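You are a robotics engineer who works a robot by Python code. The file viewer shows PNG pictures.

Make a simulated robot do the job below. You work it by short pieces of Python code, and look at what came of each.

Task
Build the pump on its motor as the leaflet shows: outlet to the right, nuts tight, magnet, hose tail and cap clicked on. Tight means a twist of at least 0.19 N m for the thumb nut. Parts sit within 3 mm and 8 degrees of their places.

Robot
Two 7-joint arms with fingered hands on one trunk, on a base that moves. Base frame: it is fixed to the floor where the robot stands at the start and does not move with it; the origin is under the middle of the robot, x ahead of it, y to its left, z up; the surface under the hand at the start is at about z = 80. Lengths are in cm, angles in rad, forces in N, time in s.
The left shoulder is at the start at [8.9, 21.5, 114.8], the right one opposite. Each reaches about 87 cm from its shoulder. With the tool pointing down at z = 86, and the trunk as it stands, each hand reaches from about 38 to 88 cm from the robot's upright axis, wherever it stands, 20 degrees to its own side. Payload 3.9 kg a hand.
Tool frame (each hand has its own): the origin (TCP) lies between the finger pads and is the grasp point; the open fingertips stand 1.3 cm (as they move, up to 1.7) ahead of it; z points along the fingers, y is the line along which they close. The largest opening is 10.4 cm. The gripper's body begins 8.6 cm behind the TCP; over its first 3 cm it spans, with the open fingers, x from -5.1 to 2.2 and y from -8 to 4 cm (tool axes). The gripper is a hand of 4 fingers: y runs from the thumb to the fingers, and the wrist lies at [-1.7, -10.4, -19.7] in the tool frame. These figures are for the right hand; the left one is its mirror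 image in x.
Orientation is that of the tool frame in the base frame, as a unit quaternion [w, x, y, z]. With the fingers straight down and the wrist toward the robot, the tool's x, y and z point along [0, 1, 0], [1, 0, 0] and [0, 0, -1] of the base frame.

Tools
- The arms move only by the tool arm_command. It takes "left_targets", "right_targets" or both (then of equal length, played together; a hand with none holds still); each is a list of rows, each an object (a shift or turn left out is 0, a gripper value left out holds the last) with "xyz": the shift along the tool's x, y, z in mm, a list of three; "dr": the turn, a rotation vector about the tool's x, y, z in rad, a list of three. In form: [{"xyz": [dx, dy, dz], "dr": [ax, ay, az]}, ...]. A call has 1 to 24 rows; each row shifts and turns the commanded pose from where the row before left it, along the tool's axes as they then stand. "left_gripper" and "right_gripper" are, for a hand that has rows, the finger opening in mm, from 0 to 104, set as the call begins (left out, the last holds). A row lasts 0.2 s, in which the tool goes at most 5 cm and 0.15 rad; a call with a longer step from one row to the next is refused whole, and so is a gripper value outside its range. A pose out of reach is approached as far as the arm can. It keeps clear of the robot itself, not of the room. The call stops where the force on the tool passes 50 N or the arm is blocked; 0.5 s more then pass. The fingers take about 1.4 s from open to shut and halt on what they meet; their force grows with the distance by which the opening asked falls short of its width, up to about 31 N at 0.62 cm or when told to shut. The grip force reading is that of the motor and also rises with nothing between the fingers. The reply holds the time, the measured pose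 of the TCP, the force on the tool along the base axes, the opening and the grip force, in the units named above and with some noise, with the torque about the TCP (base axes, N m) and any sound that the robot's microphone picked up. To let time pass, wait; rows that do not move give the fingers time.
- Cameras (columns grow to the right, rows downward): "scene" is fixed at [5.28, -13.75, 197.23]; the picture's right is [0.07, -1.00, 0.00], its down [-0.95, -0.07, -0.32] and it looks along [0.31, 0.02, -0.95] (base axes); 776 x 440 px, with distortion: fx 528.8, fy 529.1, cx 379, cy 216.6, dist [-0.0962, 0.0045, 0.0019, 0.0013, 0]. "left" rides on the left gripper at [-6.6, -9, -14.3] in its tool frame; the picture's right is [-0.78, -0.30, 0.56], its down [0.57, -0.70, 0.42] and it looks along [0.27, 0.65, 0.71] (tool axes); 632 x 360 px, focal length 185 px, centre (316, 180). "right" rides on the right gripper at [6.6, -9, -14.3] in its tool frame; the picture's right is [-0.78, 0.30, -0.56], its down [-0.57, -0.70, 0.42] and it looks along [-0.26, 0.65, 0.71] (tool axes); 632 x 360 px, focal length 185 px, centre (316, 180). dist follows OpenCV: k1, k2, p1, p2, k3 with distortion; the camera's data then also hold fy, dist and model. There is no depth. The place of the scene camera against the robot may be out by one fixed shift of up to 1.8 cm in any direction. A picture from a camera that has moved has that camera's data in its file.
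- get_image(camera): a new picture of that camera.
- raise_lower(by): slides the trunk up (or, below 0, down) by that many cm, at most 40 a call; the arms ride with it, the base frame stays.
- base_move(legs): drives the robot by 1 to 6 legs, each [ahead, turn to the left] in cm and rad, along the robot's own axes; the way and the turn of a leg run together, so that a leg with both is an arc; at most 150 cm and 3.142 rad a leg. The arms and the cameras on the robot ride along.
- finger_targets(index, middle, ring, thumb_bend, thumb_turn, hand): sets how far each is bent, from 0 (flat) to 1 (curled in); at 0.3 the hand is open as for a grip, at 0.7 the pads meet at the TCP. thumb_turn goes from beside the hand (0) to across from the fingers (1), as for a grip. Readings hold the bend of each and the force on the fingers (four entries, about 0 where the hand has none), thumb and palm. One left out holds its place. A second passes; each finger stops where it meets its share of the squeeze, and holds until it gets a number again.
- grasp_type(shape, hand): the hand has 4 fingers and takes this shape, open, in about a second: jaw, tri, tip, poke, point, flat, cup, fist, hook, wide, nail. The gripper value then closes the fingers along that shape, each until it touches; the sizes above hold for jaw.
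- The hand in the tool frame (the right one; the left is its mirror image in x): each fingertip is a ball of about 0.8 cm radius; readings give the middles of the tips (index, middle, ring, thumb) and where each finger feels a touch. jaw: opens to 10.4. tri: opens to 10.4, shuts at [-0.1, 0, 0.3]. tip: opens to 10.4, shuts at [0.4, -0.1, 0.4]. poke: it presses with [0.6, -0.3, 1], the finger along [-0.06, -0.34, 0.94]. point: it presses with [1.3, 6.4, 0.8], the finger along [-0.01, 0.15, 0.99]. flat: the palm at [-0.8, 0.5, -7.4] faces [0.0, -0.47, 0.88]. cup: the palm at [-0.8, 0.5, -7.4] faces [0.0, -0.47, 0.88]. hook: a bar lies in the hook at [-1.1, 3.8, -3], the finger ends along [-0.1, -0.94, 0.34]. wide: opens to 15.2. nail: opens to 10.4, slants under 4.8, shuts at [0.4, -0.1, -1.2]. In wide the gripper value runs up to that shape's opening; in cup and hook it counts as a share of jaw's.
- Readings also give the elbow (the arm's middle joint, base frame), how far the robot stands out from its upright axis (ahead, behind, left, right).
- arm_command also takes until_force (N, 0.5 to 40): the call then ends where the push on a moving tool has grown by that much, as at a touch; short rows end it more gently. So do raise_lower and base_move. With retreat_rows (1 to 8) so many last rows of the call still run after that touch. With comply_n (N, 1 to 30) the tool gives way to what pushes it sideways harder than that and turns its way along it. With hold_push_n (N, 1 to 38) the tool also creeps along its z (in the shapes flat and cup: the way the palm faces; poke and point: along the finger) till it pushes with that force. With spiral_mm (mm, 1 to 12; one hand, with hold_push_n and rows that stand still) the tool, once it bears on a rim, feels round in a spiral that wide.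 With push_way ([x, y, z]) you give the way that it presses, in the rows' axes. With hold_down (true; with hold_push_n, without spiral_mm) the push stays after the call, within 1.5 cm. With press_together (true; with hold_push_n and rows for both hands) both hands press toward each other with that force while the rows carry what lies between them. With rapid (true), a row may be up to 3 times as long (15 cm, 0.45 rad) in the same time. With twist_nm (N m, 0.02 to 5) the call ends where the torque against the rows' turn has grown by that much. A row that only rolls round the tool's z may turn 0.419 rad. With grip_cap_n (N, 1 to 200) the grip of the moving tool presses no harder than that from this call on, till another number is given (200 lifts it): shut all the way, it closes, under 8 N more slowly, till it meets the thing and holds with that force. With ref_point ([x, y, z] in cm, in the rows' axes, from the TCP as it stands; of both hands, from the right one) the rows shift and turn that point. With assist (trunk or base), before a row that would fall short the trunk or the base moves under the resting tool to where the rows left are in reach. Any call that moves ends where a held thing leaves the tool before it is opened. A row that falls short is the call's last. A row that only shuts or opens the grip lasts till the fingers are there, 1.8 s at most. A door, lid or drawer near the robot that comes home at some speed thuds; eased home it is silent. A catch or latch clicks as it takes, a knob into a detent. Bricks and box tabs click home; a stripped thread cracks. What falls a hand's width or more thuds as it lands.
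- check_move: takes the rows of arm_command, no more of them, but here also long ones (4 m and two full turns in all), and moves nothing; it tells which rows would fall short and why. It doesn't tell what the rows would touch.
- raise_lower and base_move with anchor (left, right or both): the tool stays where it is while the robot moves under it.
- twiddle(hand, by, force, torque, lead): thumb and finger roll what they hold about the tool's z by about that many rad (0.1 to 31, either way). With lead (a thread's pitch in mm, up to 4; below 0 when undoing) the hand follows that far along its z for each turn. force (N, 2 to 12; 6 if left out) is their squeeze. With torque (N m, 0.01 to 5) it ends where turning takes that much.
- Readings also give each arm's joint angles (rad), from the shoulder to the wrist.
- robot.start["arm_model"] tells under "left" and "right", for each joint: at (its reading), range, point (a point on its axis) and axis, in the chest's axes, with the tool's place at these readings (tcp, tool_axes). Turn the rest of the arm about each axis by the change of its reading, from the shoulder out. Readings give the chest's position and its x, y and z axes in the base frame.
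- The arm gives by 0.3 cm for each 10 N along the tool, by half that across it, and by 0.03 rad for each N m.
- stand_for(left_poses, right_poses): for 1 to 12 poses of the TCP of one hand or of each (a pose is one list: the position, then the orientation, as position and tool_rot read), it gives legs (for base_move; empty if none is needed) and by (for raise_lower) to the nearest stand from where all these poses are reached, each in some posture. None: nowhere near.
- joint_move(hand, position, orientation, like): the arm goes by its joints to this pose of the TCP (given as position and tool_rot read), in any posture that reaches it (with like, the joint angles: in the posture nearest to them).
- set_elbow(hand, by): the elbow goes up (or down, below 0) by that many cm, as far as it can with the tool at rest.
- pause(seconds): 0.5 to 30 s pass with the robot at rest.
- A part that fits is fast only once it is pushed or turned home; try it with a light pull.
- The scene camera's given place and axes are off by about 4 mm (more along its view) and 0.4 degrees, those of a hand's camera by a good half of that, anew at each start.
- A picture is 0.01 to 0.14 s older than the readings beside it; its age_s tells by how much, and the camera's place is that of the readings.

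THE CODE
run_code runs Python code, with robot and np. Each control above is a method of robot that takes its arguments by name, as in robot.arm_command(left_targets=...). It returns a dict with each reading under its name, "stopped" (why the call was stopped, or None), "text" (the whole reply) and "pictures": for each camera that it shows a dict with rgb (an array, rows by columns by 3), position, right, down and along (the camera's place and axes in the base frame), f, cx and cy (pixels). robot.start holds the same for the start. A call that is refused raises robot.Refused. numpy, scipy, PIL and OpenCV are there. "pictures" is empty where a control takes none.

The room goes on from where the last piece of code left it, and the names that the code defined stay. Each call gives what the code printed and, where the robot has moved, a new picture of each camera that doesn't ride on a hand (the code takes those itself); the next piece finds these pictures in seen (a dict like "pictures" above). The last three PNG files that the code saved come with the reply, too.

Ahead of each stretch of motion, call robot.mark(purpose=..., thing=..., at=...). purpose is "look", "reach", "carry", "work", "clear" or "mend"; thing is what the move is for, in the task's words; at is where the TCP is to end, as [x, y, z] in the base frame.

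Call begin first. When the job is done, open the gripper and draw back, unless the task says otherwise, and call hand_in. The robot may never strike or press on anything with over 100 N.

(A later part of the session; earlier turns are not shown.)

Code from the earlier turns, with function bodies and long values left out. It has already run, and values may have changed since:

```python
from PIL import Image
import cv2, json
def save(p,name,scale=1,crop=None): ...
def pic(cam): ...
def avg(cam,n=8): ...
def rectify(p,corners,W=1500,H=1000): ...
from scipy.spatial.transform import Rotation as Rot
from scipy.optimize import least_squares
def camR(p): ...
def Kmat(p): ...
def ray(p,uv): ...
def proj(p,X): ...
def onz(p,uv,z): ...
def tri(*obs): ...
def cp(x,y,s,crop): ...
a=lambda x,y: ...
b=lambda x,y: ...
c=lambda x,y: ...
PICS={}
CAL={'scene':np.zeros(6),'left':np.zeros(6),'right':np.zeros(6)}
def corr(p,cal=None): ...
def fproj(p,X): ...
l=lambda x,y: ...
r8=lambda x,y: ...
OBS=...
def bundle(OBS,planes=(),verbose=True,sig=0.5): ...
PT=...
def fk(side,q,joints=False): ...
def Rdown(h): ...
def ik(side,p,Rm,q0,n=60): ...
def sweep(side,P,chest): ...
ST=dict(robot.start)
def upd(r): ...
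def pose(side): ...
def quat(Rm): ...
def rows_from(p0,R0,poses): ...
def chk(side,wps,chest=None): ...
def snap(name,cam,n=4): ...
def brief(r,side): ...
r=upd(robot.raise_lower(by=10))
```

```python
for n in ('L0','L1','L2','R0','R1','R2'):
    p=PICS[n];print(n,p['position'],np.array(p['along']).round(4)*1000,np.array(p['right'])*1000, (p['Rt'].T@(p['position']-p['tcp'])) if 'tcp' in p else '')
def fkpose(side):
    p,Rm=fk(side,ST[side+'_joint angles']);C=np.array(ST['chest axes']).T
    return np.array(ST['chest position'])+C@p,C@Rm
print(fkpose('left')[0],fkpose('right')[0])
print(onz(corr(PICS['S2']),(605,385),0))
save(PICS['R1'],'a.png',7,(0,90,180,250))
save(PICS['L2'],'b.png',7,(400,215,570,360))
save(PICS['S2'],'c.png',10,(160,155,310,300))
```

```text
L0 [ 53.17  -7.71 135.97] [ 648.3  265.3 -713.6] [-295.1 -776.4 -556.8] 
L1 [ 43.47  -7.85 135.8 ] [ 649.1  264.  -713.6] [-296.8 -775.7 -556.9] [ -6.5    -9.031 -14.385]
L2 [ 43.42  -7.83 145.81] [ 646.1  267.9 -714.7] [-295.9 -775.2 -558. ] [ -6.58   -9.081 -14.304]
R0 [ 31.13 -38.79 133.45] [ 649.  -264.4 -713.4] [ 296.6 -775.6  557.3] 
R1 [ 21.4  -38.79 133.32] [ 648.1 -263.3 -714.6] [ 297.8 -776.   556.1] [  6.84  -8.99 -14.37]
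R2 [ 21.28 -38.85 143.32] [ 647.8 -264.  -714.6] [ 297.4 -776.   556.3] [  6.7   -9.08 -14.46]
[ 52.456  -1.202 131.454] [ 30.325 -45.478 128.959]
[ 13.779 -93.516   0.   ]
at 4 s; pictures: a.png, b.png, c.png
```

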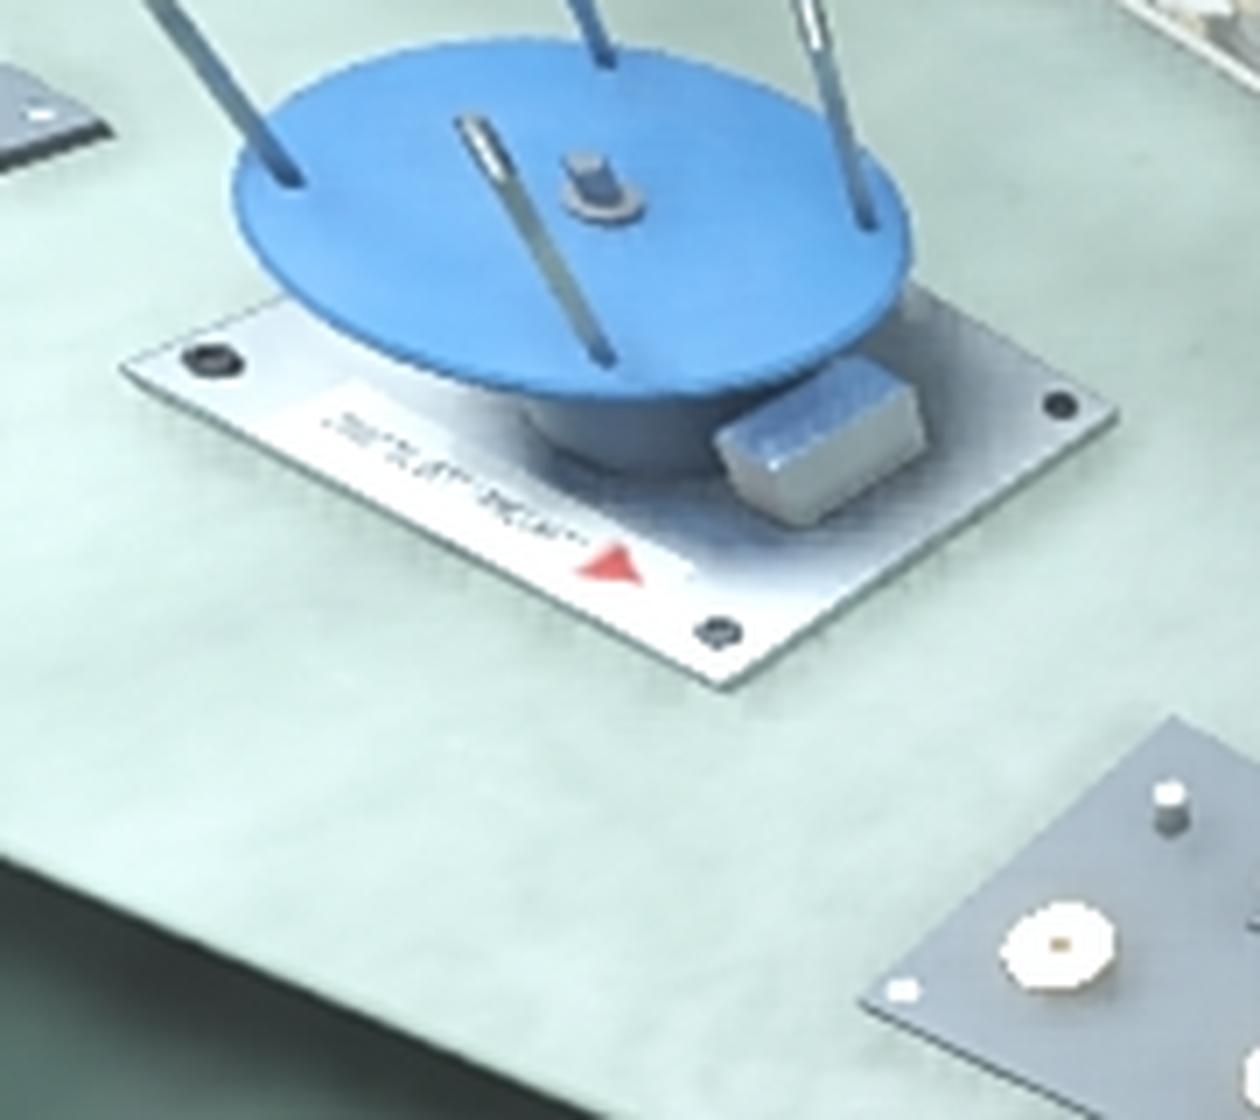

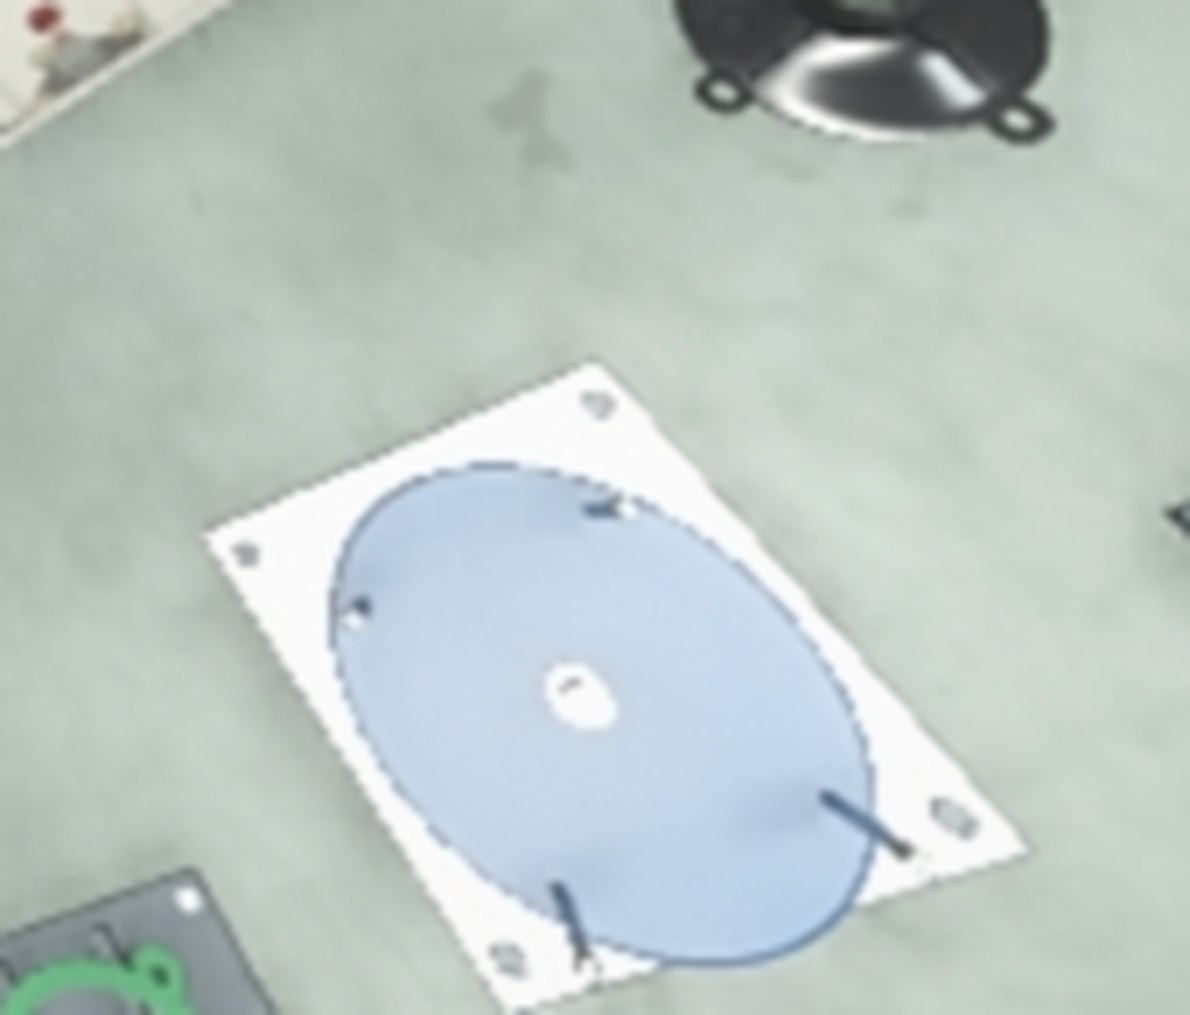

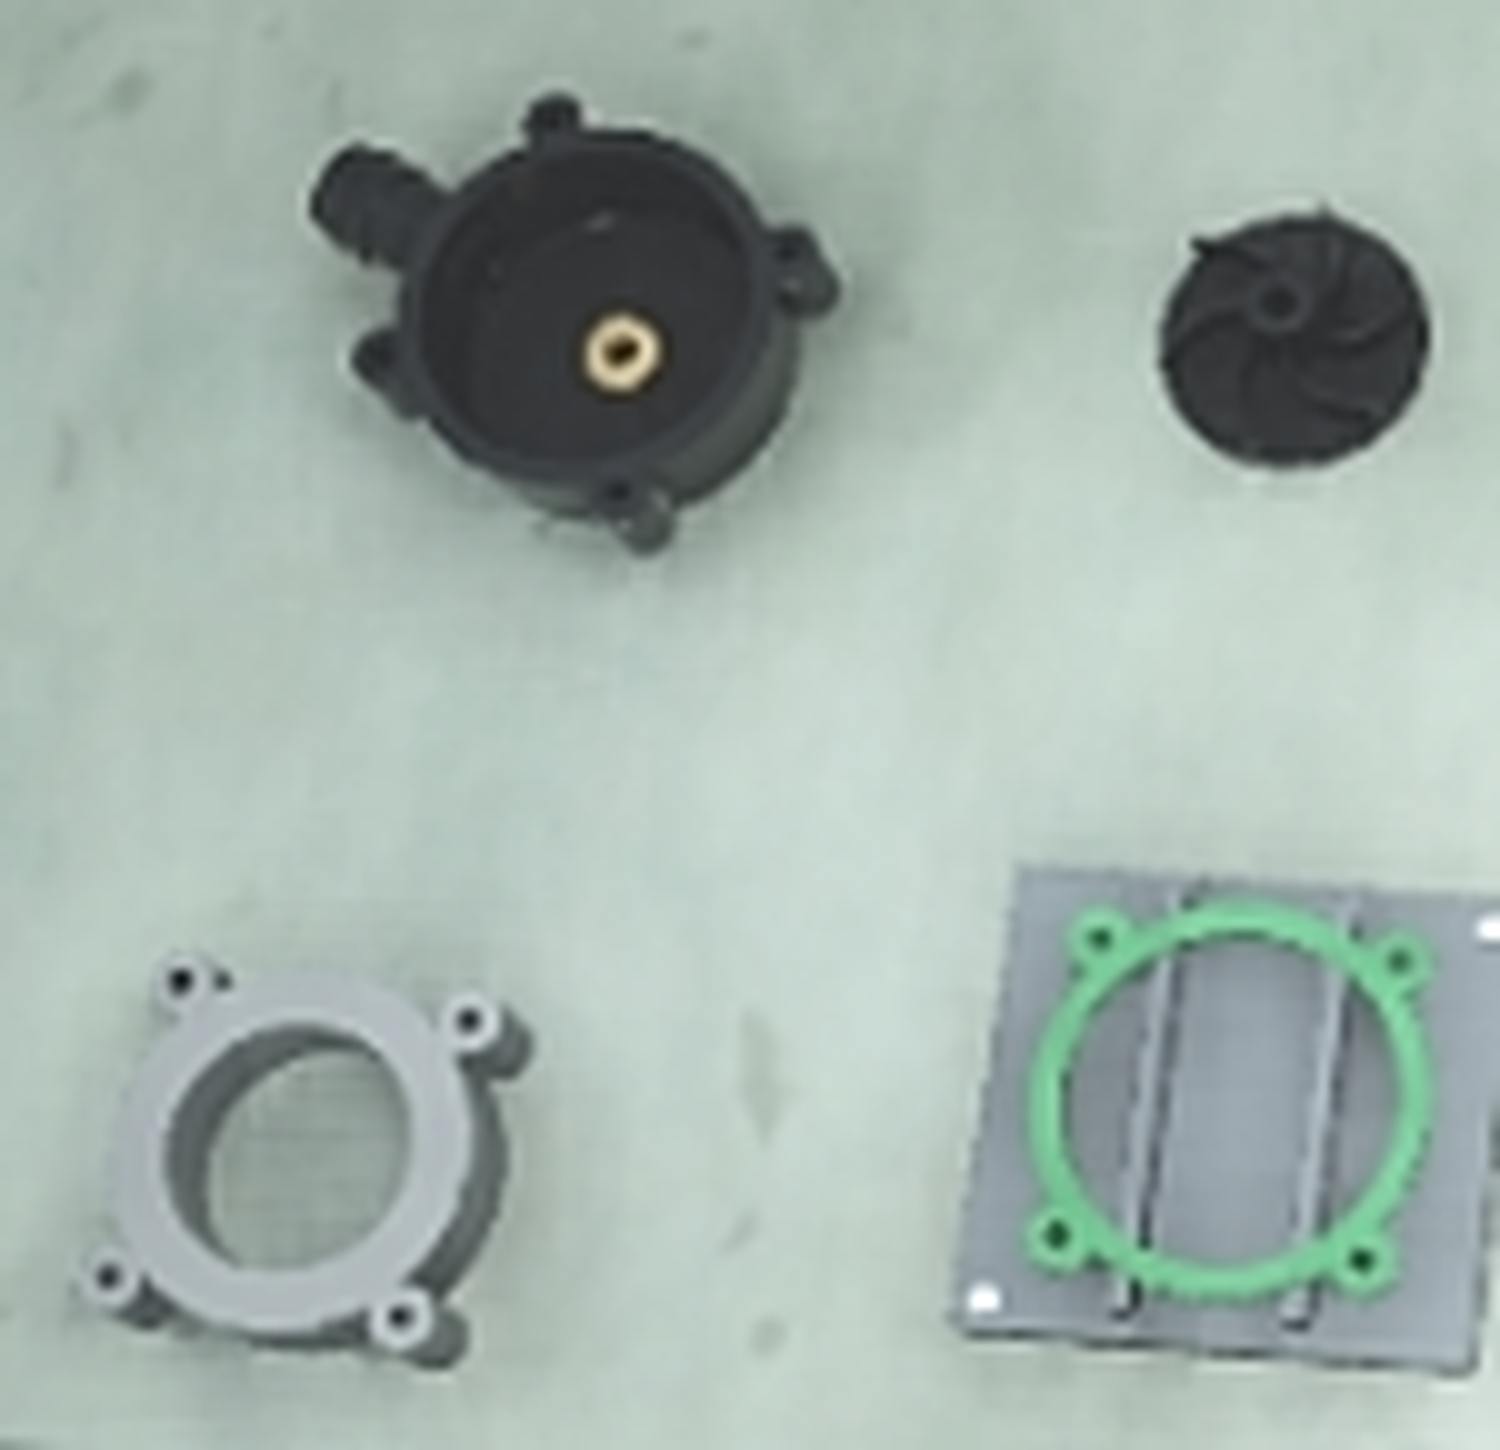

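```python
from scipy.sparse import lil_matrix
def corr(p,cal=None,dp=None):
    cal=CAL[p['cam']] if cal is None else cal
    dp=p.get('dp',np.zeros(6)) if dp is None else dp
    cal=cal+dp
    Rm=p.get('_R');
    if Rm is None: Rm=p['_R']=camR(p)
    q={k:p[k] for k in ('f','cx','cy','fy','dist','rgb','cam') if k in p}
    q['position']=np.array(p['position'])+Rm.T@cal[:3]
    q['right'],q['down'],q['along']=cv2.Rodrigues(np.array(cal[3:6],float))[0]@Rm
    return q
PRI=[]  # extra residual functions of point dict
def bundle(OBS,planes=(),verbose=True,sig=0.3):
    from collections import Counter
    cnt=Counter(o[1] for o in OBS)
    names=sorted(n for n in cnt if cnt[n]>1)
    obs=[o for o in OBS if o[1] in names]
    X0=np.array([PT[n] if n in PT else tri(*[(corr(PICS[o[0]]),o[2]) for o in obs if o[1]==n])[0] for n in names])
    cams=['scene','left','right']
    pri=np.r_[[1.2]*3,[.007]*3,[.22]*3,[.004]*3,[.22]*3,[.004]*3]
    pids=sorted({o[0] for o in obs});hp=[k for k in pids if PICS[k]['cam']!='scene'];n0=18+6*len(hp)
    grp={pid:([names.index(o[1]) for o in obs if o[0]==pid],np.array([o[2] for o in obs if o[0]==pid])) for pid in pids}
    dpp=np.tile([.06]*3+[.002]*3,len(hp))
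    def res(x,det=False):
        X=x[n0:].reshape(-1,3);out=[x[:18]/pri,x[18:n0]/dpp];d={}
        for pid in pids:
            p=PICS[pid];i=cams.index(p['cam'])
            dp=x[18+6*hp.index(pid):][:6] if pid in hp else np.zeros(6)
            q=corr(p,x[6*i:6*i+6],dp)
            e=fproj(q,X[grp[pid][0]])-grp[pid][1];out.append(e.ravel()/sig);d[pid]=e
        for pl in planes:
            z=X[[names.index(n) for n in pl if n in names],2];out.append((z-z.mean())/0.02)
        P=dict(zip(names,X))
        for f in PRI: out.append(np.atleast_1d(f(P)))
        return d if det else np.concatenate(out)
    x0=np.r_[np.concatenate([CAL[k] for k in cams]),np.concatenate([PICS[k].get('dp',np.zeros(6)) for k in hp]),X0.ravel()]
    s=least_squares(res,x0,loss='soft_l1',x_scale='jac',max_nfev=40)
    for i,k in enumerate(cams): CAL[k]=s.x[6*i:6*i+6]
    for i,k in enumerate(hp): PICS[k]['dp']=s.x[18+6*i:24+6*i]
    P=dict(zip(names,s.x[n0:].reshape(-1,3)));PT.update(P)
    if verbose:
        sd=np.sqrt(np.diag(np.linalg.inv(s.jac.T@s.jac)))
        for i,k in enumerate(cams): print(k,CAL[k][:3],CAL[k][3:]*1000,'sd',sd[6*i:6*i+3],sd[6*i+3:6*i+6]*1000)
        print(' '.join(f"{pid}:{np.sqrt((e**2).mean()):.2f}"+''.join(f"[{names[j]} {ee.round(1)}]" for j,ee in zip(grp[pid][0],e) if np.abs(ee).max()>0.8) for pid,e in res(s.x,True).items()))
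    return P
def add(pid,scale,crop,**pts):
    for k,(x,y) in pts.items():
        OBS[:]=[o for o in OBS if not(o[0]==pid and o[1]==k)]
        OBS.append((pid,k,cp(x,y,scale,crop)))
add('R1',7,(0,90),boltSW=(212,359),boltSE=(718,632),boltNE=(1060,405),sSWb=(290,180),sSEb=(602,357),sNEb=(868,225),sNWb=(605,62),sSEt=(470,121),shaftTop=(583,159),pin=(1169,795),nut1=(1059,944),screwBL=(903,990),gscrewNE=(38,114))
add('L2',7,(400,215),boltNW=(246,554),boltNE=(598,403),boltSE=(954,817),boltSW=(508,958),sNWb=(361,605),sNEb=(591,510),sSEb=(826,797),sSWb=(557,889),sNEt=(627,509),sNWt=(353,619),gscrewNE=(188,898),earW=(722,91),earS=(1018,121),gNE=(158,973))
add('S0',6,(165,140),boltSW=(1069,749),sSWb=(1142,632),sSEt=(1340,571),sNWt=(1149,364),sSWt=(1128,557),gscrewNE=(866,646),gscrewSW=(561,869))
add('S2',10,(160,155),gNE=(1400,961))
PLANES=[['screwTR','screwBL'],['nut1','nut2','nut3','nut4'],['w1','w2','w3','w4'],['earN','earE','earS','earW'],['boltNE','boltSE','boltNW','boltSW'],['sNEb','sNWb','sSEb','sSWb'],['sNEt','sSEt','sNWt','sSWt'],['leafBL','leafBR']]
PRI[:]=[lambda P:np.concatenate([(P['s'+k+'t']-P['s'+k+'b'])[:2]/0.02 for k in('NE','NW','SE','SW') if 's'+k+'t' in P])]
bundle(OBS,PLANES)
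for k in PT:
    if k[0] in 'sbgp':print(k,PT[k])
Sc=corr(PICS['S2']);print('magnet',onz(Sc,b(998,183),81.8))
save(PICS['S2'],'a.png',16,(570,172,612,210))
```

```text
scene [-1.152 -0.625 -0.402] [-5.953  3.839 -1.142] sd [0.352 0.394 0.521] [3.399 2.931 2.82 ]
left [0.063 0.03  0.155] [ 0.516 -0.875 -1.39 ] sd [0.203 0.179 0.223] [2.75  2.948 2.81 ]
right [ 0.081  0.007 -0.129] [-1.877 -0.599  1.31 ] sd [0.19  0.195 0.209] [2.977 2.531 2.881]
L0:0.08 L2:0.15 R0:0.14 R1:0.16 S0:0.19[sSEt [0.1 0.9]] S2:0.06
boltNE [ 44.565 -14.641  81.513]
boltNW [44.582 -1.886 81.516]
boltSE [ 33.015 -14.638  81.516]
pin [ 34.293 -27.139  84.435]
sNEb [ 42.254 -11.714  90.039]
sNEt [ 42.245 -11.716  98.667]
sNWb [42.269 -4.824 90.035]
sSEb [ 35.394 -11.705  90.039]
screwBL [ 27.064 -25.328  81.556]
screwTR [ 36.527 -50.767  81.556]
shaftTop [38.802 -8.269 91.732]
boltSW [33.064 -1.88  81.515]
gNE [35.326  8.184 82.229]
gscrewNE [36.603  6.373 80.796]
sNWt [42.269 -4.829 98.664]
sSEt [ 35.405 -11.713  98.659]
sSWb [35.393 -4.826 90.035]
magnet [ 55.297 -59.165  81.8  ]
at 4 s; pictures: a.png
```

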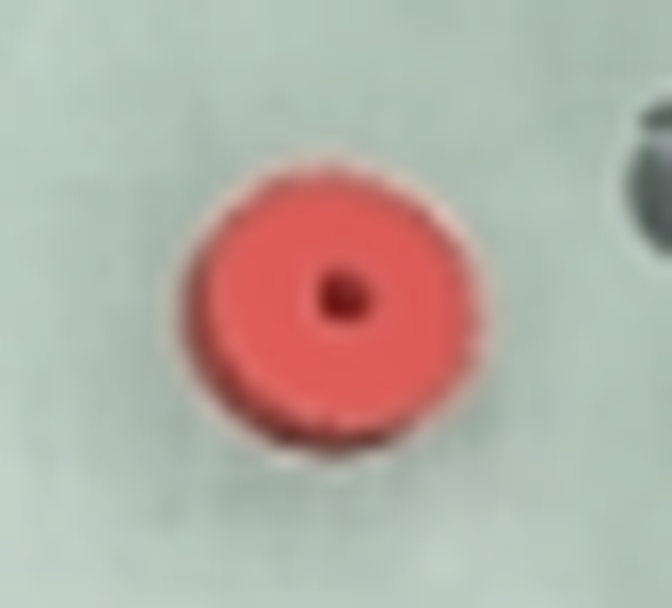

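```python
from scipy.spatial.transform import Slerp
def toR(h): return Rdown(h) if np.isscalar(h) else np.array(h)
def cur(side):
    p,Rm=pose(side);p2,R2=fkpose(side)
    return (p+p2)/2,Rot.from_matrix([Rm,R2]).mean().as_matrix()
def path(p0,R0,wps,v=4.0,w=0.13,blend=4.0,acc=1.3,vend=None):
    P=[np.array(p0,float)]+[np.array(x[:3],float) for x in wps];Rs=[R0]+[toR(x[3]) for x in wps]
    n=len(P)-1;sl=Slerp(np.arange(n+1),Rot.from_matrix(Rs))
    Ls=[max(np.linalg.norm(P[i+1]-P[i]),1e-6) for i in range(n)]
    lin=lambda u:np.array([np.interp(u,np.arange(n+1),np.array(P)[:,k]) for k in range(3)]).T
    us=np.linspace(0,n,200*n+1);pts=lin(us)
    for i in range(1,n):
        d=min(blend,Ls[i-1]*0.5,Ls[i]*0.5);ua=i-d/Ls[i-1];ub=i+d/Ls[i];m=(us>=ua)&(us<=ub)
        t=np.where(us[m]<i,0.5*(us[m]-ua)/(i-ua),0.5+0.5*(us[m]-i)/(ub-i))[:,None]
        pts[m]=(1-t)**2*lin(ua)+2*t*(1-t)*P[i]+t*t*lin(ub)
    rs=sl(us);ds=np.maximum(np.linalg.norm(np.diff(pts,axis=0),axis=1)/v,(rs[:-1].inv()*rs[1:]).magnitude()/w)+1e-9
    s=np.r_[0,np.cumsum(ds)];T=s[-1];a=acc/v
    for N in range(1,200):
        k=np.arange(N);sp=np.minimum(1,np.minimum((k+1)*a,(N-k)*a))
        if sp.sum()>=T:break
    ss=np.cumsum(sp)/sp.sum()*T;uu=np.clip(np.interp(ss,s,us),0,n)
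    return [(np.array([np.interp(u,us,pts[:,k]) for k in range(3)]),sl(u).as_matrix()) for u in uu]
def plan(side,wps,**kw):
    p0,R0=cur(side);return rows_from(p0,R0,path(p0,R0,wps,**kw))
def run(side,rows,grip=None,quiet=False,**kw):
    for i in range(0,len(rows),24):
        k=dict(kw);k[side+'_targets']=rows[i:i+24]
        if grip is not None and i==0:k[side+'_gripper']=grip
        r=upd(robot.arm_command(**k))
        if r['stopped']:break
    if not quiet:brief(r,side)
    return r
def go(side,wps,grip=None,v=4.0,w=0.13,blend=4.0,acc=1.3,check=True,**kw):
    rows=plan(side,wps,v=v,w=w,blend=blend,acc=acc)
    if check:
        rr=rows
        if len(rows)>24:
            p0,R0=cur(side);ps=path(p0,R0,wps,v=v,w=w,blend=blend,acc=acc);idx=np.unique(np.linspace(0,len(ps)-1,24).round().astype(int));rr=rows_from(p0,R0,[ps[i] for i in idx])
        t=robot.check_move(**{side+'_targets':rr})['text']
        if 'every row is in reach' not in t: raise RuntimeError(t)
    return run(side,rows,grip,**kw)
def shift(side,d,n=1,dyaw=0,**kw):  # base-frame shift (cm), yaw (deg)
    p0,R0=cur(side)
    ps=[(p0+np.array(d,float)*(i+1)/n,Rot.from_euler('z',dyaw*(i+1)/n,degrees=True).as_matrix()@R0) for i in range(n)]
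    return run(side,rows_from(p0,R0,ps),**kw)
def still(side,n=1,**kw): return run(side,[{'xyz':[0,0,0]}]*n,**kw)
robot.mark(purpose='reach',thing='magnet',at=[55.3,-59.2,82])
r=upd(robot.grasp_type(shape='tri',hand='right'));print(ST['right_fingertips'],ST['right_bend'])
go('right',[(55.3,-59.17,93,0),(55.3,-59.17,87,0)],grip=62)
print(ST['right_fingertips'],cur('right')[0])
p=snap('R3','right');save(p,'a.png',2)
```

```text
[[1.19, 5.91, 0.3], [-1.07, 5.99, 0.37], [-2.98, -0.74, -4.81], [-0.02, -5.95, 0.17]] [0.3, 0.3, 0.92, 0.3, 0.98]
[right] t=8.2 stop=None p=[ 55.25 -59.23  86.96] h=0.00 zax=[ 0.  0. -1.] F=[0.2, 0.3, -0.1] M=[-0.03, 0.01, 0.02] w=6.26 gf=0.0 ff=[0.0, 0.0, 0.0, 0.0, 0.0, 0.0]
   >> right joints allow a turn about the tool's z of: [1.571, -0.175]
[[0.97, 3.9, 0.38], [-1.08, 3.75, 0.42], [-2.96, -0.67, -5.31], [0.02, -3.94, 0.26]] [ 55.296 -59.159  86.977]
at 8 s; pictures: scene, a.png
```

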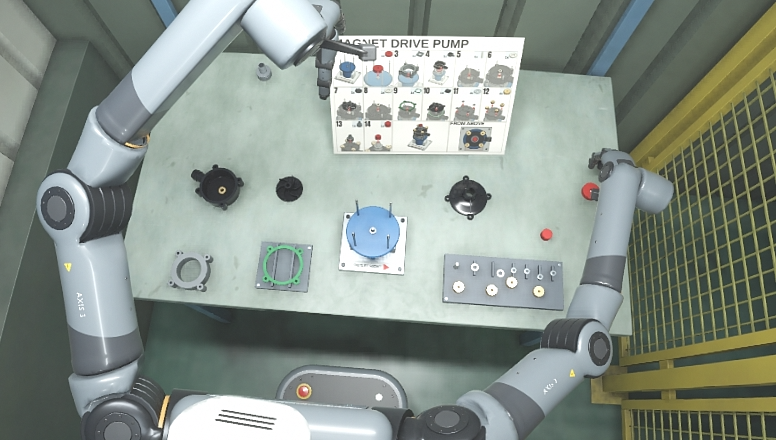

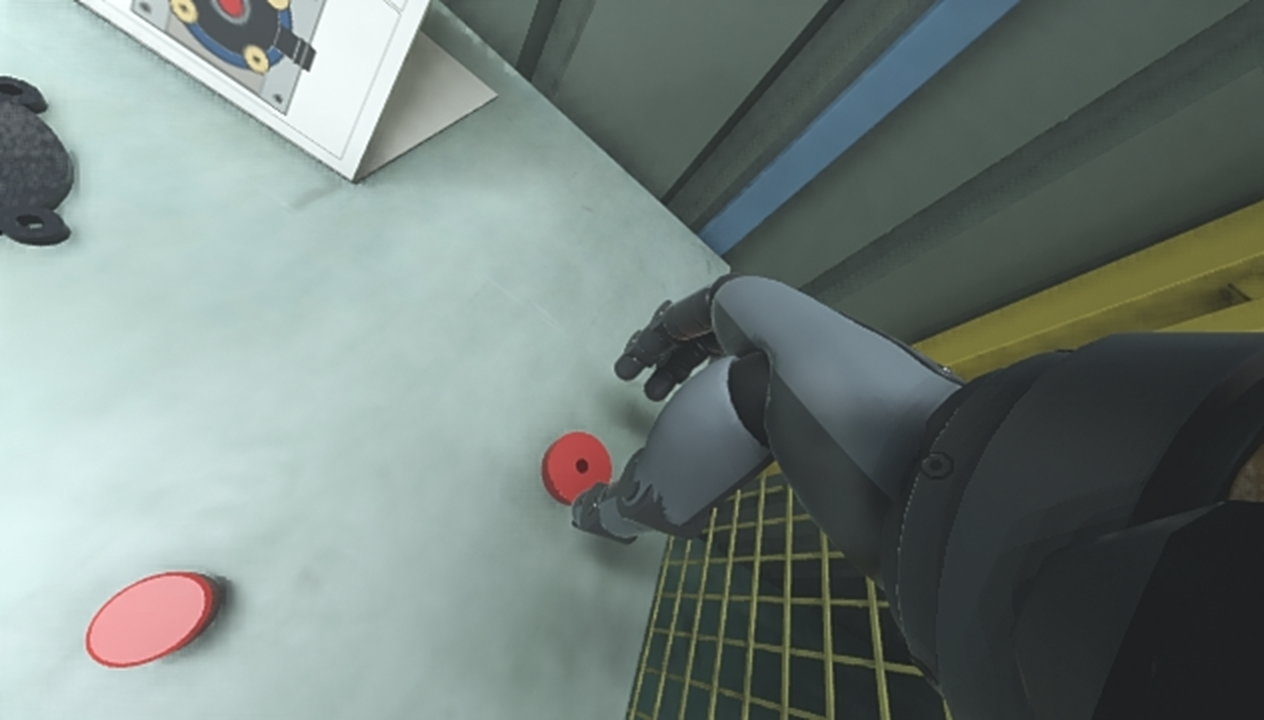

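```python
from scipy.ndimage import map_coordinates,gaussian_filter
def circ(c,r,a0=0,a1=360,n=48,Rm=None):
    t=np.radians(np.linspace(a0,a1,n));d=np.c_[np.cos(t),np.sin(t),0*t]*r
    return np.array(c,float)+(d if Rm is None else d@Rm.T)
def zoom(p,name,center,half=(40,30),scale=10,curves=(),pts=(),gamma=1.0,ret=False,gain=None):
    q=corr(p) if 'position' in p and '_c' not in p else p
    uv=fproj(q,center)[0] if len(center)==3 else np.array(center)
    x0,y0=int(round(uv[0]-half[0])),int(round(uv[1]-half[1]));crop=(x0,y0,x0+2*half[0],y0+2*half[1])
    rgb=p['rgb'].astype(float)
    if gain: rgb=np.clip((rgb-gain[0])/(gain[1]-gain[0]),0,1)*255
    rgb=(255*(rgb/255)**gamma).astype(np.uint8)
    im=np.array(Image.fromarray(rgb).crop(crop).resize((2*half[0]*scale,2*half[1]*scale),Image.BICUBIC))
    T=lambda u:((u-[x0,y0]+0.5)*scale-0.5)
    cols=[(255,255,0),(0,255,255),(255,0,255),(0,255,0),(255,128,0)]
    for i,cv in enumerate(curves):
        for u in T(fproj(q,cv)): cv2.circle(im,tuple(int(round(v)) for v in u),1,cols[i%5],-1)
    for X in pts:
        u=T(fproj(q,X)[0]);cv2.drawMarker(im,tuple(int(round(v)) for v in u),(255,0,0),cv2.MARKER_CROSS,14,1)
    if ret: print('crop',crop[:2],'scale',scale);return im
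    Image.fromarray(im).save(name);print(name,'crop',crop[:2],'scale',scale);return crop[:2]
def edges(q,cv,srch,feat=None,pol=0,thr=4):
    img=q['rgb'].astype(float);uv=fproj(q,cv);tg=np.gradient(uv,axis=0);nr=np.c_[tg[:,1],-tg[:,0]];nr/=np.linalg.norm(nr,axis=1)[:,None]
    s=np.arange(-srch-0.5,srch+0.51,0.1);xy=uv[:,None,:]+s[None,:,None]*nr[:,None,:]
    ch=[img[...,k] for k in range(3)] if feat is None else [feat(img)]
    pr=np.stack([map_coordinates(c_,[xy[...,1],xy[...,0]],order=3,mode='nearest') for c_ in ch],-1)
    g=pr[:,10:]-pr[:,:-10];g=np.linalg.norm(g,axis=-1)/np.sqrt(len(ch)) if pol==0 else pol*g.mean(-1)
    ss=s[5:-5];k=g.argmax(1);ok=(k>0)&(k<len(ss)-1)&(g.max(1)>thr)&(uv[:,0]>1)&(uv[:,1]>1)&(uv[:,0]<img.shape[1]-2)&(uv[:,1]<img.shape[0]-2)
    return uv+ss[k][:,None]*nr,nr,ok
def efit(model,x0,srch=(3,2,1.2,1.0),sig0=None,verbose=True):
    # model(x)-> list of (corrected pic, curve3d, opts)
    x=np.array(x0,float);x0=x.copy()
    for sr in srch:
        E=[edges(q,cv,sr,**o) for q,cv,o in model(x)]
        def res(x):
            r=[((fproj(q,cv)-e[0])*e[1]).sum(1)[e[2]]/0.25 for (q,cv,o),e in zip(model(x),E)]
            if sig0 is not None:r.append((x-x0)/np.array(sig0))
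            return np.concatenate(r)
        s=least_squares(res,x,loss='cauchy',diff_step=None,x_scale=0.05);x=s.x
    if verbose:
        sd=np.sqrt(np.diag(np.linalg.pinv(s.jac.T@s.jac)));print('fit',x,'sd',sd,'med px',(np.median(np.abs(s.fun))*0.25).round(2),'n',[int(e[2].sum()) for e in E])
    return x
q=corr(PICS['R3']);Sc=corr(PICS['S2'])
c0=tri((q,(290.6,232.7)),(Sc,cp(343,297,16,(570,172))));print(c0)
red=lambda im:im[...,0]
def m(x):
    c=x[:3]
    return [(q,circ(c,x[3],-60,170),{}),(q,circ(c,x[4]),{}),(q,circ([x[0],x[1],80],x[3],95,165,20),{})]
x=efit(m,[*c0[0],2.0,0.4],sig0=[1,1,1,1,1])
zoom(PICS['R3'],'a.png',x[:3],curves=[k[1] for k in m(x)])
```

```text
(array([ 57.95 , -61.689,  75.485]), array([0.047, 0.047]))
fit [ 58.371 -61.999  74.452   2.805   0.548] sd [0.033 0.029 0.079 0.017 0.008] med px 0.11 n [45, 48, 5]
a.png crop (250, 203) scale 10
at 8 s; pictures: a.png
```

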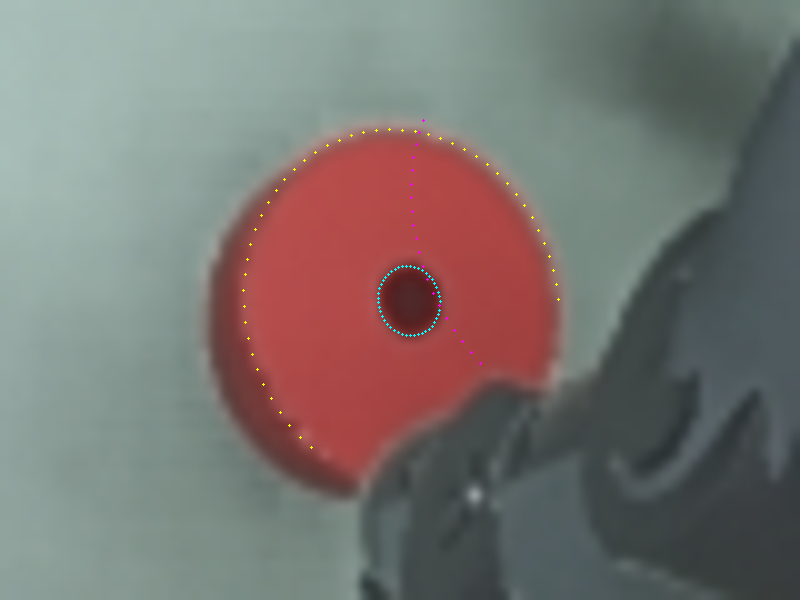

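```python
c0=onz(q,(290.6,232.7),81.7);print(c0)
x=efit(m,[*c0,2.05,0.4],sig0=[1,1,1,1,1])
MAG=x
zoom(PICS['R3'],'a.png',x[:3],curves=[k[1] for k in m(x)],scale=8)
print(onz(Sc,cp(343,297,16,(570,172)),x[2]))
```

```text
[ 55.11  -59.476  81.7  ]
fit [ 55.379 -59.664  81.107   2.115   0.414] sd [0.012 0.013 0.032 0.011 0.006] med px 0.1 n [45, 48, 20]
a.png crop (250, 203) scale 8
[ 55.592 -59.456  81.107]
at 8 s; pictures: a.png
```

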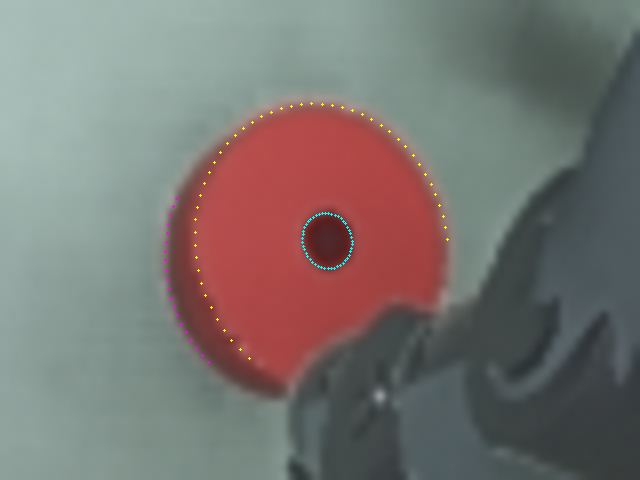

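```python
def ball(q,c,r=0.8,a0=0,a1=360,n=40):
    v=np.array(c)-q['position'];d=np.linalg.norm(v);v/=d
    e1=q['right']-v*(v@q['right']);e1/=np.linalg.norm(e1);e2=np.cross(v,e1)
    t=np.radians(np.linspace(a0,a1,n));return c+r*(np.outer(np.cos(t),e1)+np.outer(np.sin(t),e2))
p0,R0=cur('right');tips=p0+np.array(ST['right_fingertips'])@R0.T
print(R0.T@(PICS['R3']['position']-p0),camR(PICS['R3'])@R0)
zoom(PICS['R3'],'a.png',(305,222),half=(50,55),scale=9,curves=[ball(q,tips[i]) for i in (0,1,3)],gamma=0.6)
```

```text
[  6.69   -9.009 -14.356] [[-0.776  0.296 -0.557]
 [-0.572 -0.702  0.424]
 [-0.265  0.648  0.714]]
a.png crop (255, 167) scale 9
at 8 s; pictures: a.png
```

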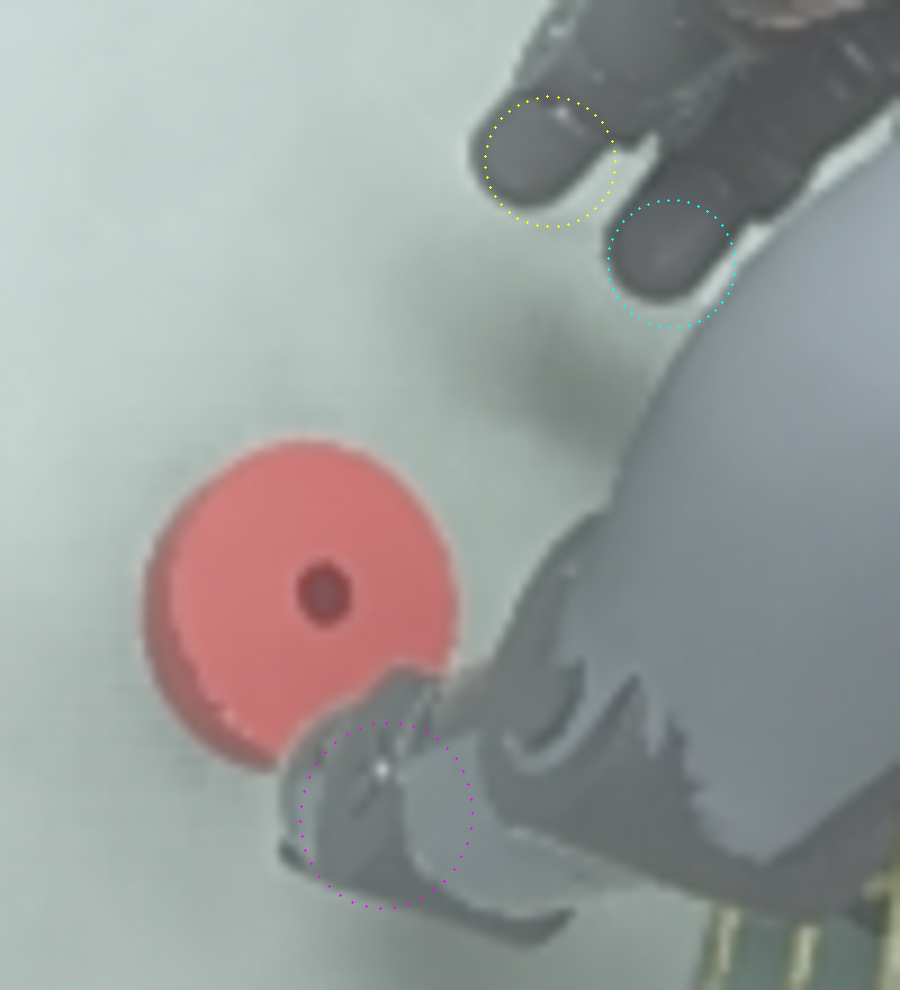

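```python
robot.mark(purpose='reach',thing='magnet',at=[55.4,-59.65,81.3])
go('right',[(55.4,-59.65,84.5,0),(55.4,-59.65,82.2,0)],grip=56,v=2.0)
r=shift('right',[0,0,-1.4],n=7,until_force=2.5)
print(cur('right')[0],ST['right_fingertips'])
```

```text
[right] t=9.5 stop=None p=[ 55.35 -59.63  82.14] h=0.00 zax=[ 0.  0. -1.] F=[0.2, -0.2, -0.8] M=[0.03, 0.01, -0.01] w=5.51 gf=0.0 ff=[0.1, 0.1, 0.0, 0.0, 0.0, 0.1]
   >> right joints allow a turn about the tool's z of: [0.0, 0.0]
[right] t=11.5 stop=stopped in row 7 (right hand): the force on the tool changed by as much as was asked; the commanded pose now lies on the row's line, as far along as the tool got p=[ 55.21 -59.44  81.24] h=0.00 zax=[ 0.  0. -1.] F=[0.9, 0.3, 0.6] M=[0.01, -0.01, 0.02] w=5.5 gf=0.0 ff=[0.8, 0.0, 0.1, 0.0, 0.1, 0.0]
   >> right joints allow a turn about the tool's z of: [0.0, 0.0] | stopped in row 7 (right hand): the force on the tool changed by as much as was asked; the commanded pose now lies on the row's line, as far along as the tool got
[ 55.228 -59.415  81.302] [[1.06, 3.62, 0.38], [-1.06, 3.58, 0.34], [-2.96, -0.67, -5.31], [0.09, -3.6, 0.29]]
at 12 s; pictures: scene
```

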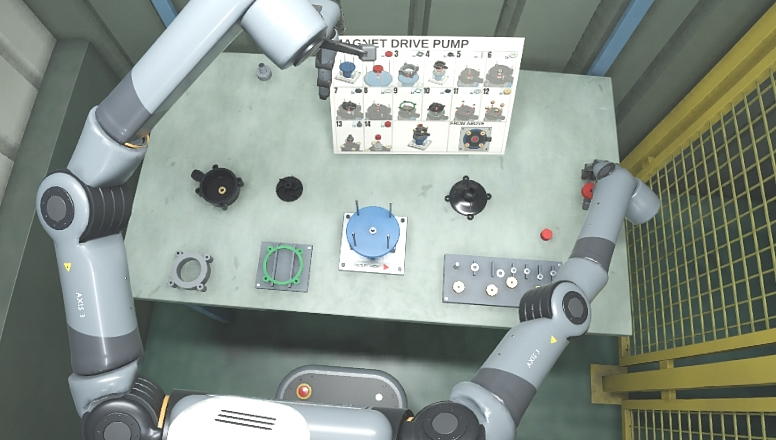

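```python
p=snap('R4','right')
r=still('right',1,grip=0,grip_cap_n=20)
print(ST['right_fingertips'],cur('right')[0])
p=snap('R5','right')
im1=zoom(PICS['R4'],'',(312,216),half=(45,45),scale=7,gamma=0.7,ret=True);im2=zoom(p,'',(312,216),half=(45,45),scale=7,gamma=0.7,ret=True)
save(np.hstack([im1,im2]),'a.png')
```

```text
[right] t=12.2 stop=None p=[ 55.18 -59.49  81.27] h=0.00 zax=[ 0.  0. -1.] F=[-0.6, 0.4, 1.7] M=[0.02, -0.01, -0.01] w=4.21 gf=0.1 ff=[0.6, 0.0, 0.0, 0.0, 1.3, 0.1]
   >> right joints allow a turn about the tool's z of: [0.0, 0.0]
[[0.92, 2.74, 0.37], [-1.07, 2.67, 0.41], [-2.96, -0.67, -5.31], [-0.05, -3.09, 0.24]] [ 55.189 -59.465  81.318]
crop (267, 171) scale 7
crop (267, 171) scale 7
at 12 s; pictures: scene, a.png
```

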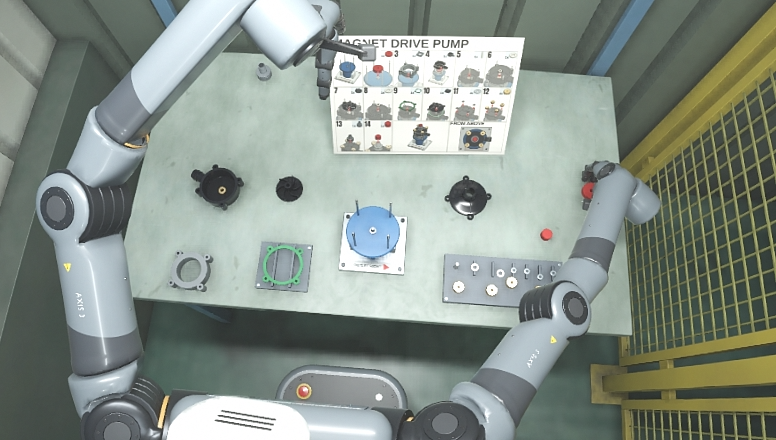

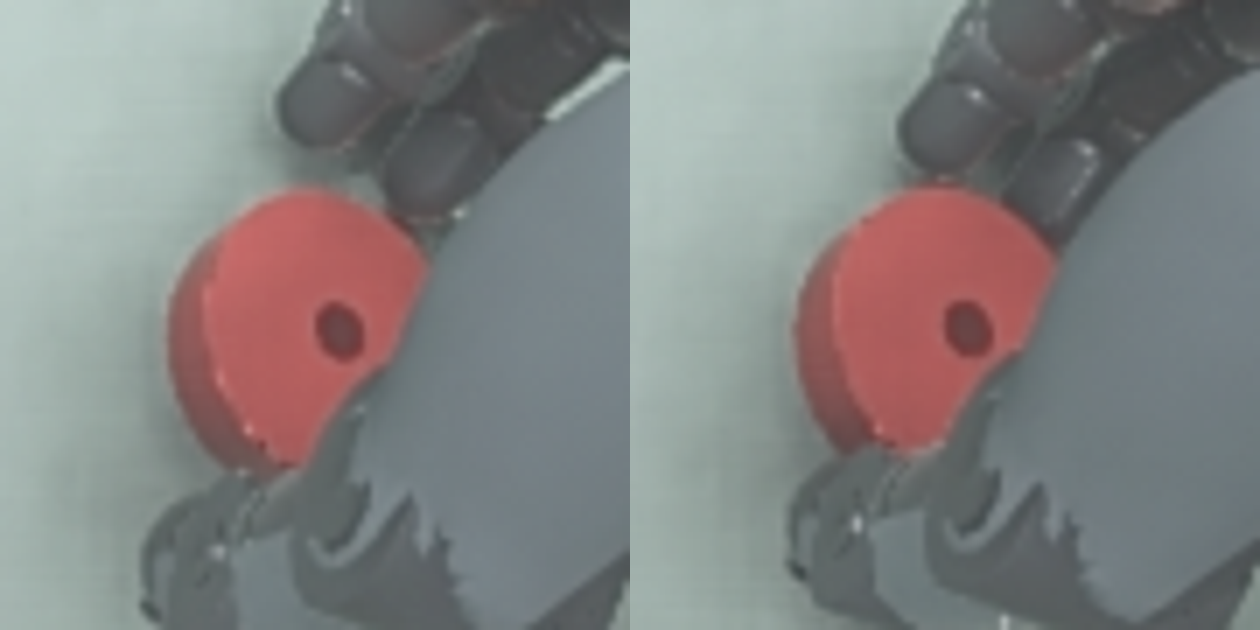

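```python
r=still('right',3,grip=0,grip_cap_n=20)
print(ST['right_fingertips'],cur('right')[0])
p=snap('R5','right')
save(zoom(p,'',(312,216),half=(45,45),scale=7,gamma=0.7,ret=True),'a.png')
```

```text
[right] t=13.3 stop=None p=[ 55.21 -59.49  81.26] h=0.00 zax=[ 0.  0. -1.] F=[1.0, 0.1, 1.1] M=[0.01, -0.07, 0.03] w=3.11 gf=19.9 ff=[10.1, 9.4, 0.1, 0.0, 18.4, 0.0]
   >> right joints allow a turn about the tool's z of: [0.0, 0.0]
[[0.89, 2.31, 0.47], [-1.08, 2.28, 0.41], [-2.93, -0.64, -6.05], [-0.05, -2.63, 0.26]] [ 55.216 -59.469  81.303]
crop (267, 171) scale 7
at 13 s; pictures: scene, a.png
```

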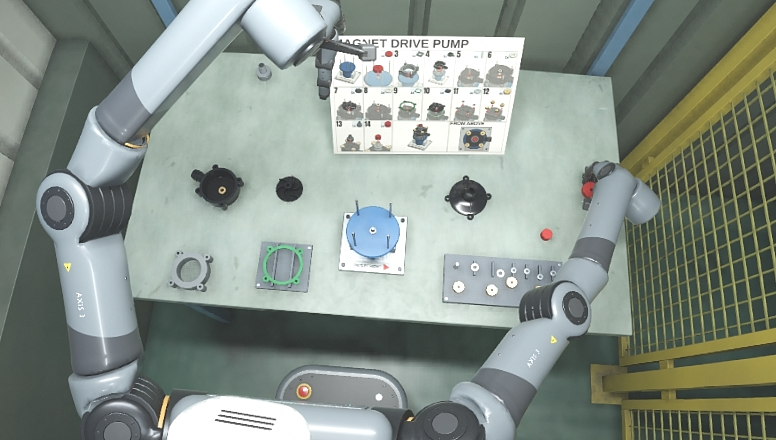

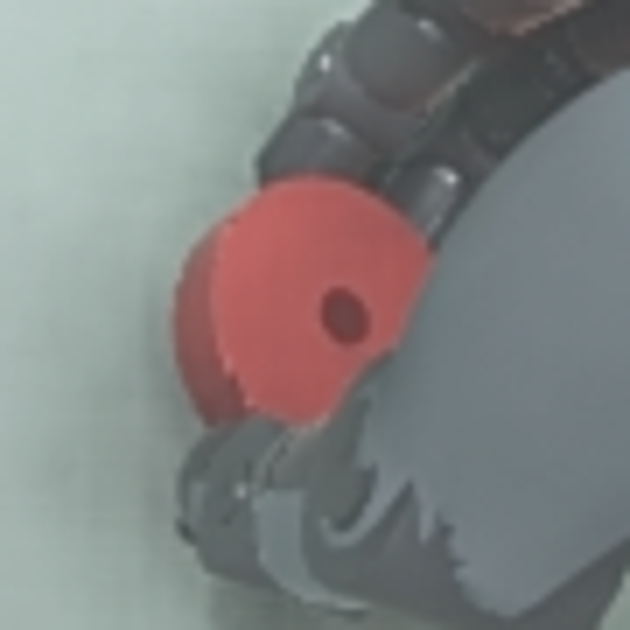

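```python
CIT={'right':[], 'left':[]}
def addcit(p,side):
    p0,R0=cur(side);CIT[side].append((R0.T@(p['position']-p0),camR(p)@R0))
for n in('R1','R2','R3','R4','R5','L1','L2'):
    p=PICS[n];CIT[p['cam']].append((p['Rt'].T@(p['position']-p['tcp']),camR(p)@p['Rt']))
def nomcam(side):
    Mx=np.diag([-1,1,1.]);ps=[];Rs=[]
    for s in CIT:
        for t,Rm in CIT[s]:
            if s!=side: t=Mx@t;Rm=Mx@Rm@Mx
            ps.append(t);Rs.append(Rm)
    return np.mean(ps,0),Rot.from_matrix(Rs).mean().as_matrix()
print(nomcam('right'))
def toolcam(p):
    t,Rm=nomcam(p['cam']);d={k:p[k] for k in('f','cx','cy','rgb','cam')};d['position']=t;d['right'],d['down'],d['along']=Rm
    q=corr(d);q['_c']=1;return q
def snap(name,cam,n=4):
    p=avg(cam,n);p['cam']=cam;PICS[name]=p
    if cam!='scene': p['tcp'],p['Rt']=cur(cam);p['tips']=np.array(ST[cam+'_fingertips']);addcit(p,cam)
    return p
RD=Rdown(0).T   # part axes (z up) in tool frame at heading 0
def tilt(ax,ay,yaw=0): return cv2.Rodrigues(np.array([ax,ay,0.]))[0]@cv2.Rodrigues(np.array([0,0,np.radians(yaw)],float))[0]
def magm(q):
    def m(x):
        Rm=tilt(x[3],x[4])@RD;c=x[:3]
        return [(q,circ(c,x[5],-30,150,Rm=Rm),{}),(q,circ(c,x[6],Rm=Rm),{}),(q,circ(c-Rm[:,2]*x[7],x[5],85,150,20,Rm=Rm),{})]
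    return m
ims=[]
for n in('R4','R5'):
    q=toolcam(PICS[n]);m=magm(q)
    x=efit(m,[-0.1,0,0.1,0,0,2.1,0.41,1.15],sig0=[1,1,1,.2,.2,.02,.02,.1])
    ims.append(zoom(q,'',(312,216),half=(35,35),scale=9,gamma=0.7,ret=True,curves=[k[1] for k in m(x)]))
save(np.hstack(ims),'a.png')
```

```text
(array([  6.696,  -8.986, -14.416]), array([[-0.776,  0.296, -0.557],
       [-0.573, -0.701,  0.425],
       [-0.265,  0.649,  0.714]]))
fit [-0.095 -0.011 -0.2    0.018 -0.039  2.101  0.413  1.109] sd [0.071 0.097 0.154 0.012 0.013 0.019 0.006 0.033] med px 0.1 n [44, 48, 20]
crop (277, 181) scale 9
fit [ 0.073 -0.056 -0.108 -0.578 -0.219  2.101 -0.     1.148] sd [0.071 0.1   0.16  0.022 0.019 0.02  0.004 0.1  ] med px 0.11 n [34, 41, 20]
crop (277, 181) scale 9
at 13 s; pictures: a.png
```

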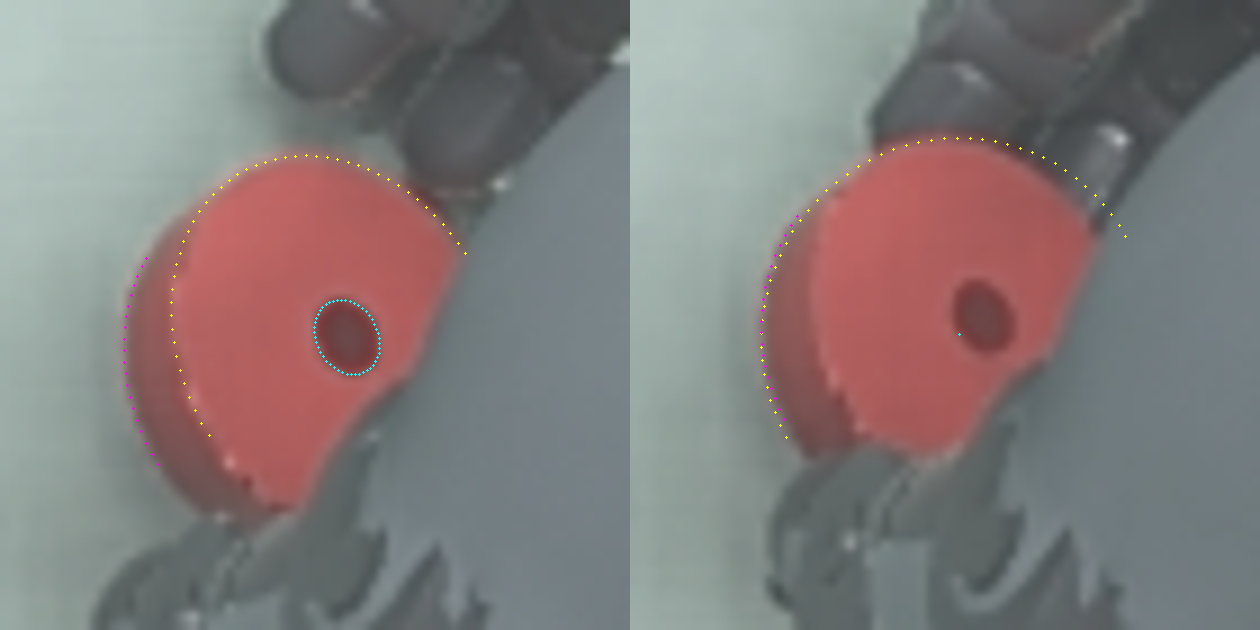

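```python
ims=[]
for n,uv in(('R4',cp(347,337,9,(277,181))),('R5',cp(983-630,317,9,(277,181)))):
    q=toolcam(PICS[n]);m=magm(q)
    x=efit(m,[*onz(q,uv,0.12),0,0,2.1,0.41,1.12],sig0=[1,1,.05,.2,.2,.05,.02,.05],srch=(2,1.2,1))
    ims.append(zoom(q,'',(312,216),half=(35,35),scale=9,gamma=0.7,ret=True,curves=[k[1] for k in m(x)]))
save(np.hstack(ims),'a.png')
```

```text
fit [-0.242  0.187  0.114  0.016 -0.038  2.146  0.421  1.13 ] sd [0.025 0.033 0.051 0.012 0.013 0.014 0.005 0.025] med px 0.1 n [44, 48, 20]
crop (277, 181) scale 9
fit [-0.23   0.441  0.114  0.032 -0.029  2.156  0.42   1.128] sd [0.025 0.033 0.051 0.01  0.01  0.014 0.005 0.022] med px 0.1 n [47, 48, 20]
crop (277, 181) scale 9
at 13 s; pictures: a.png
```

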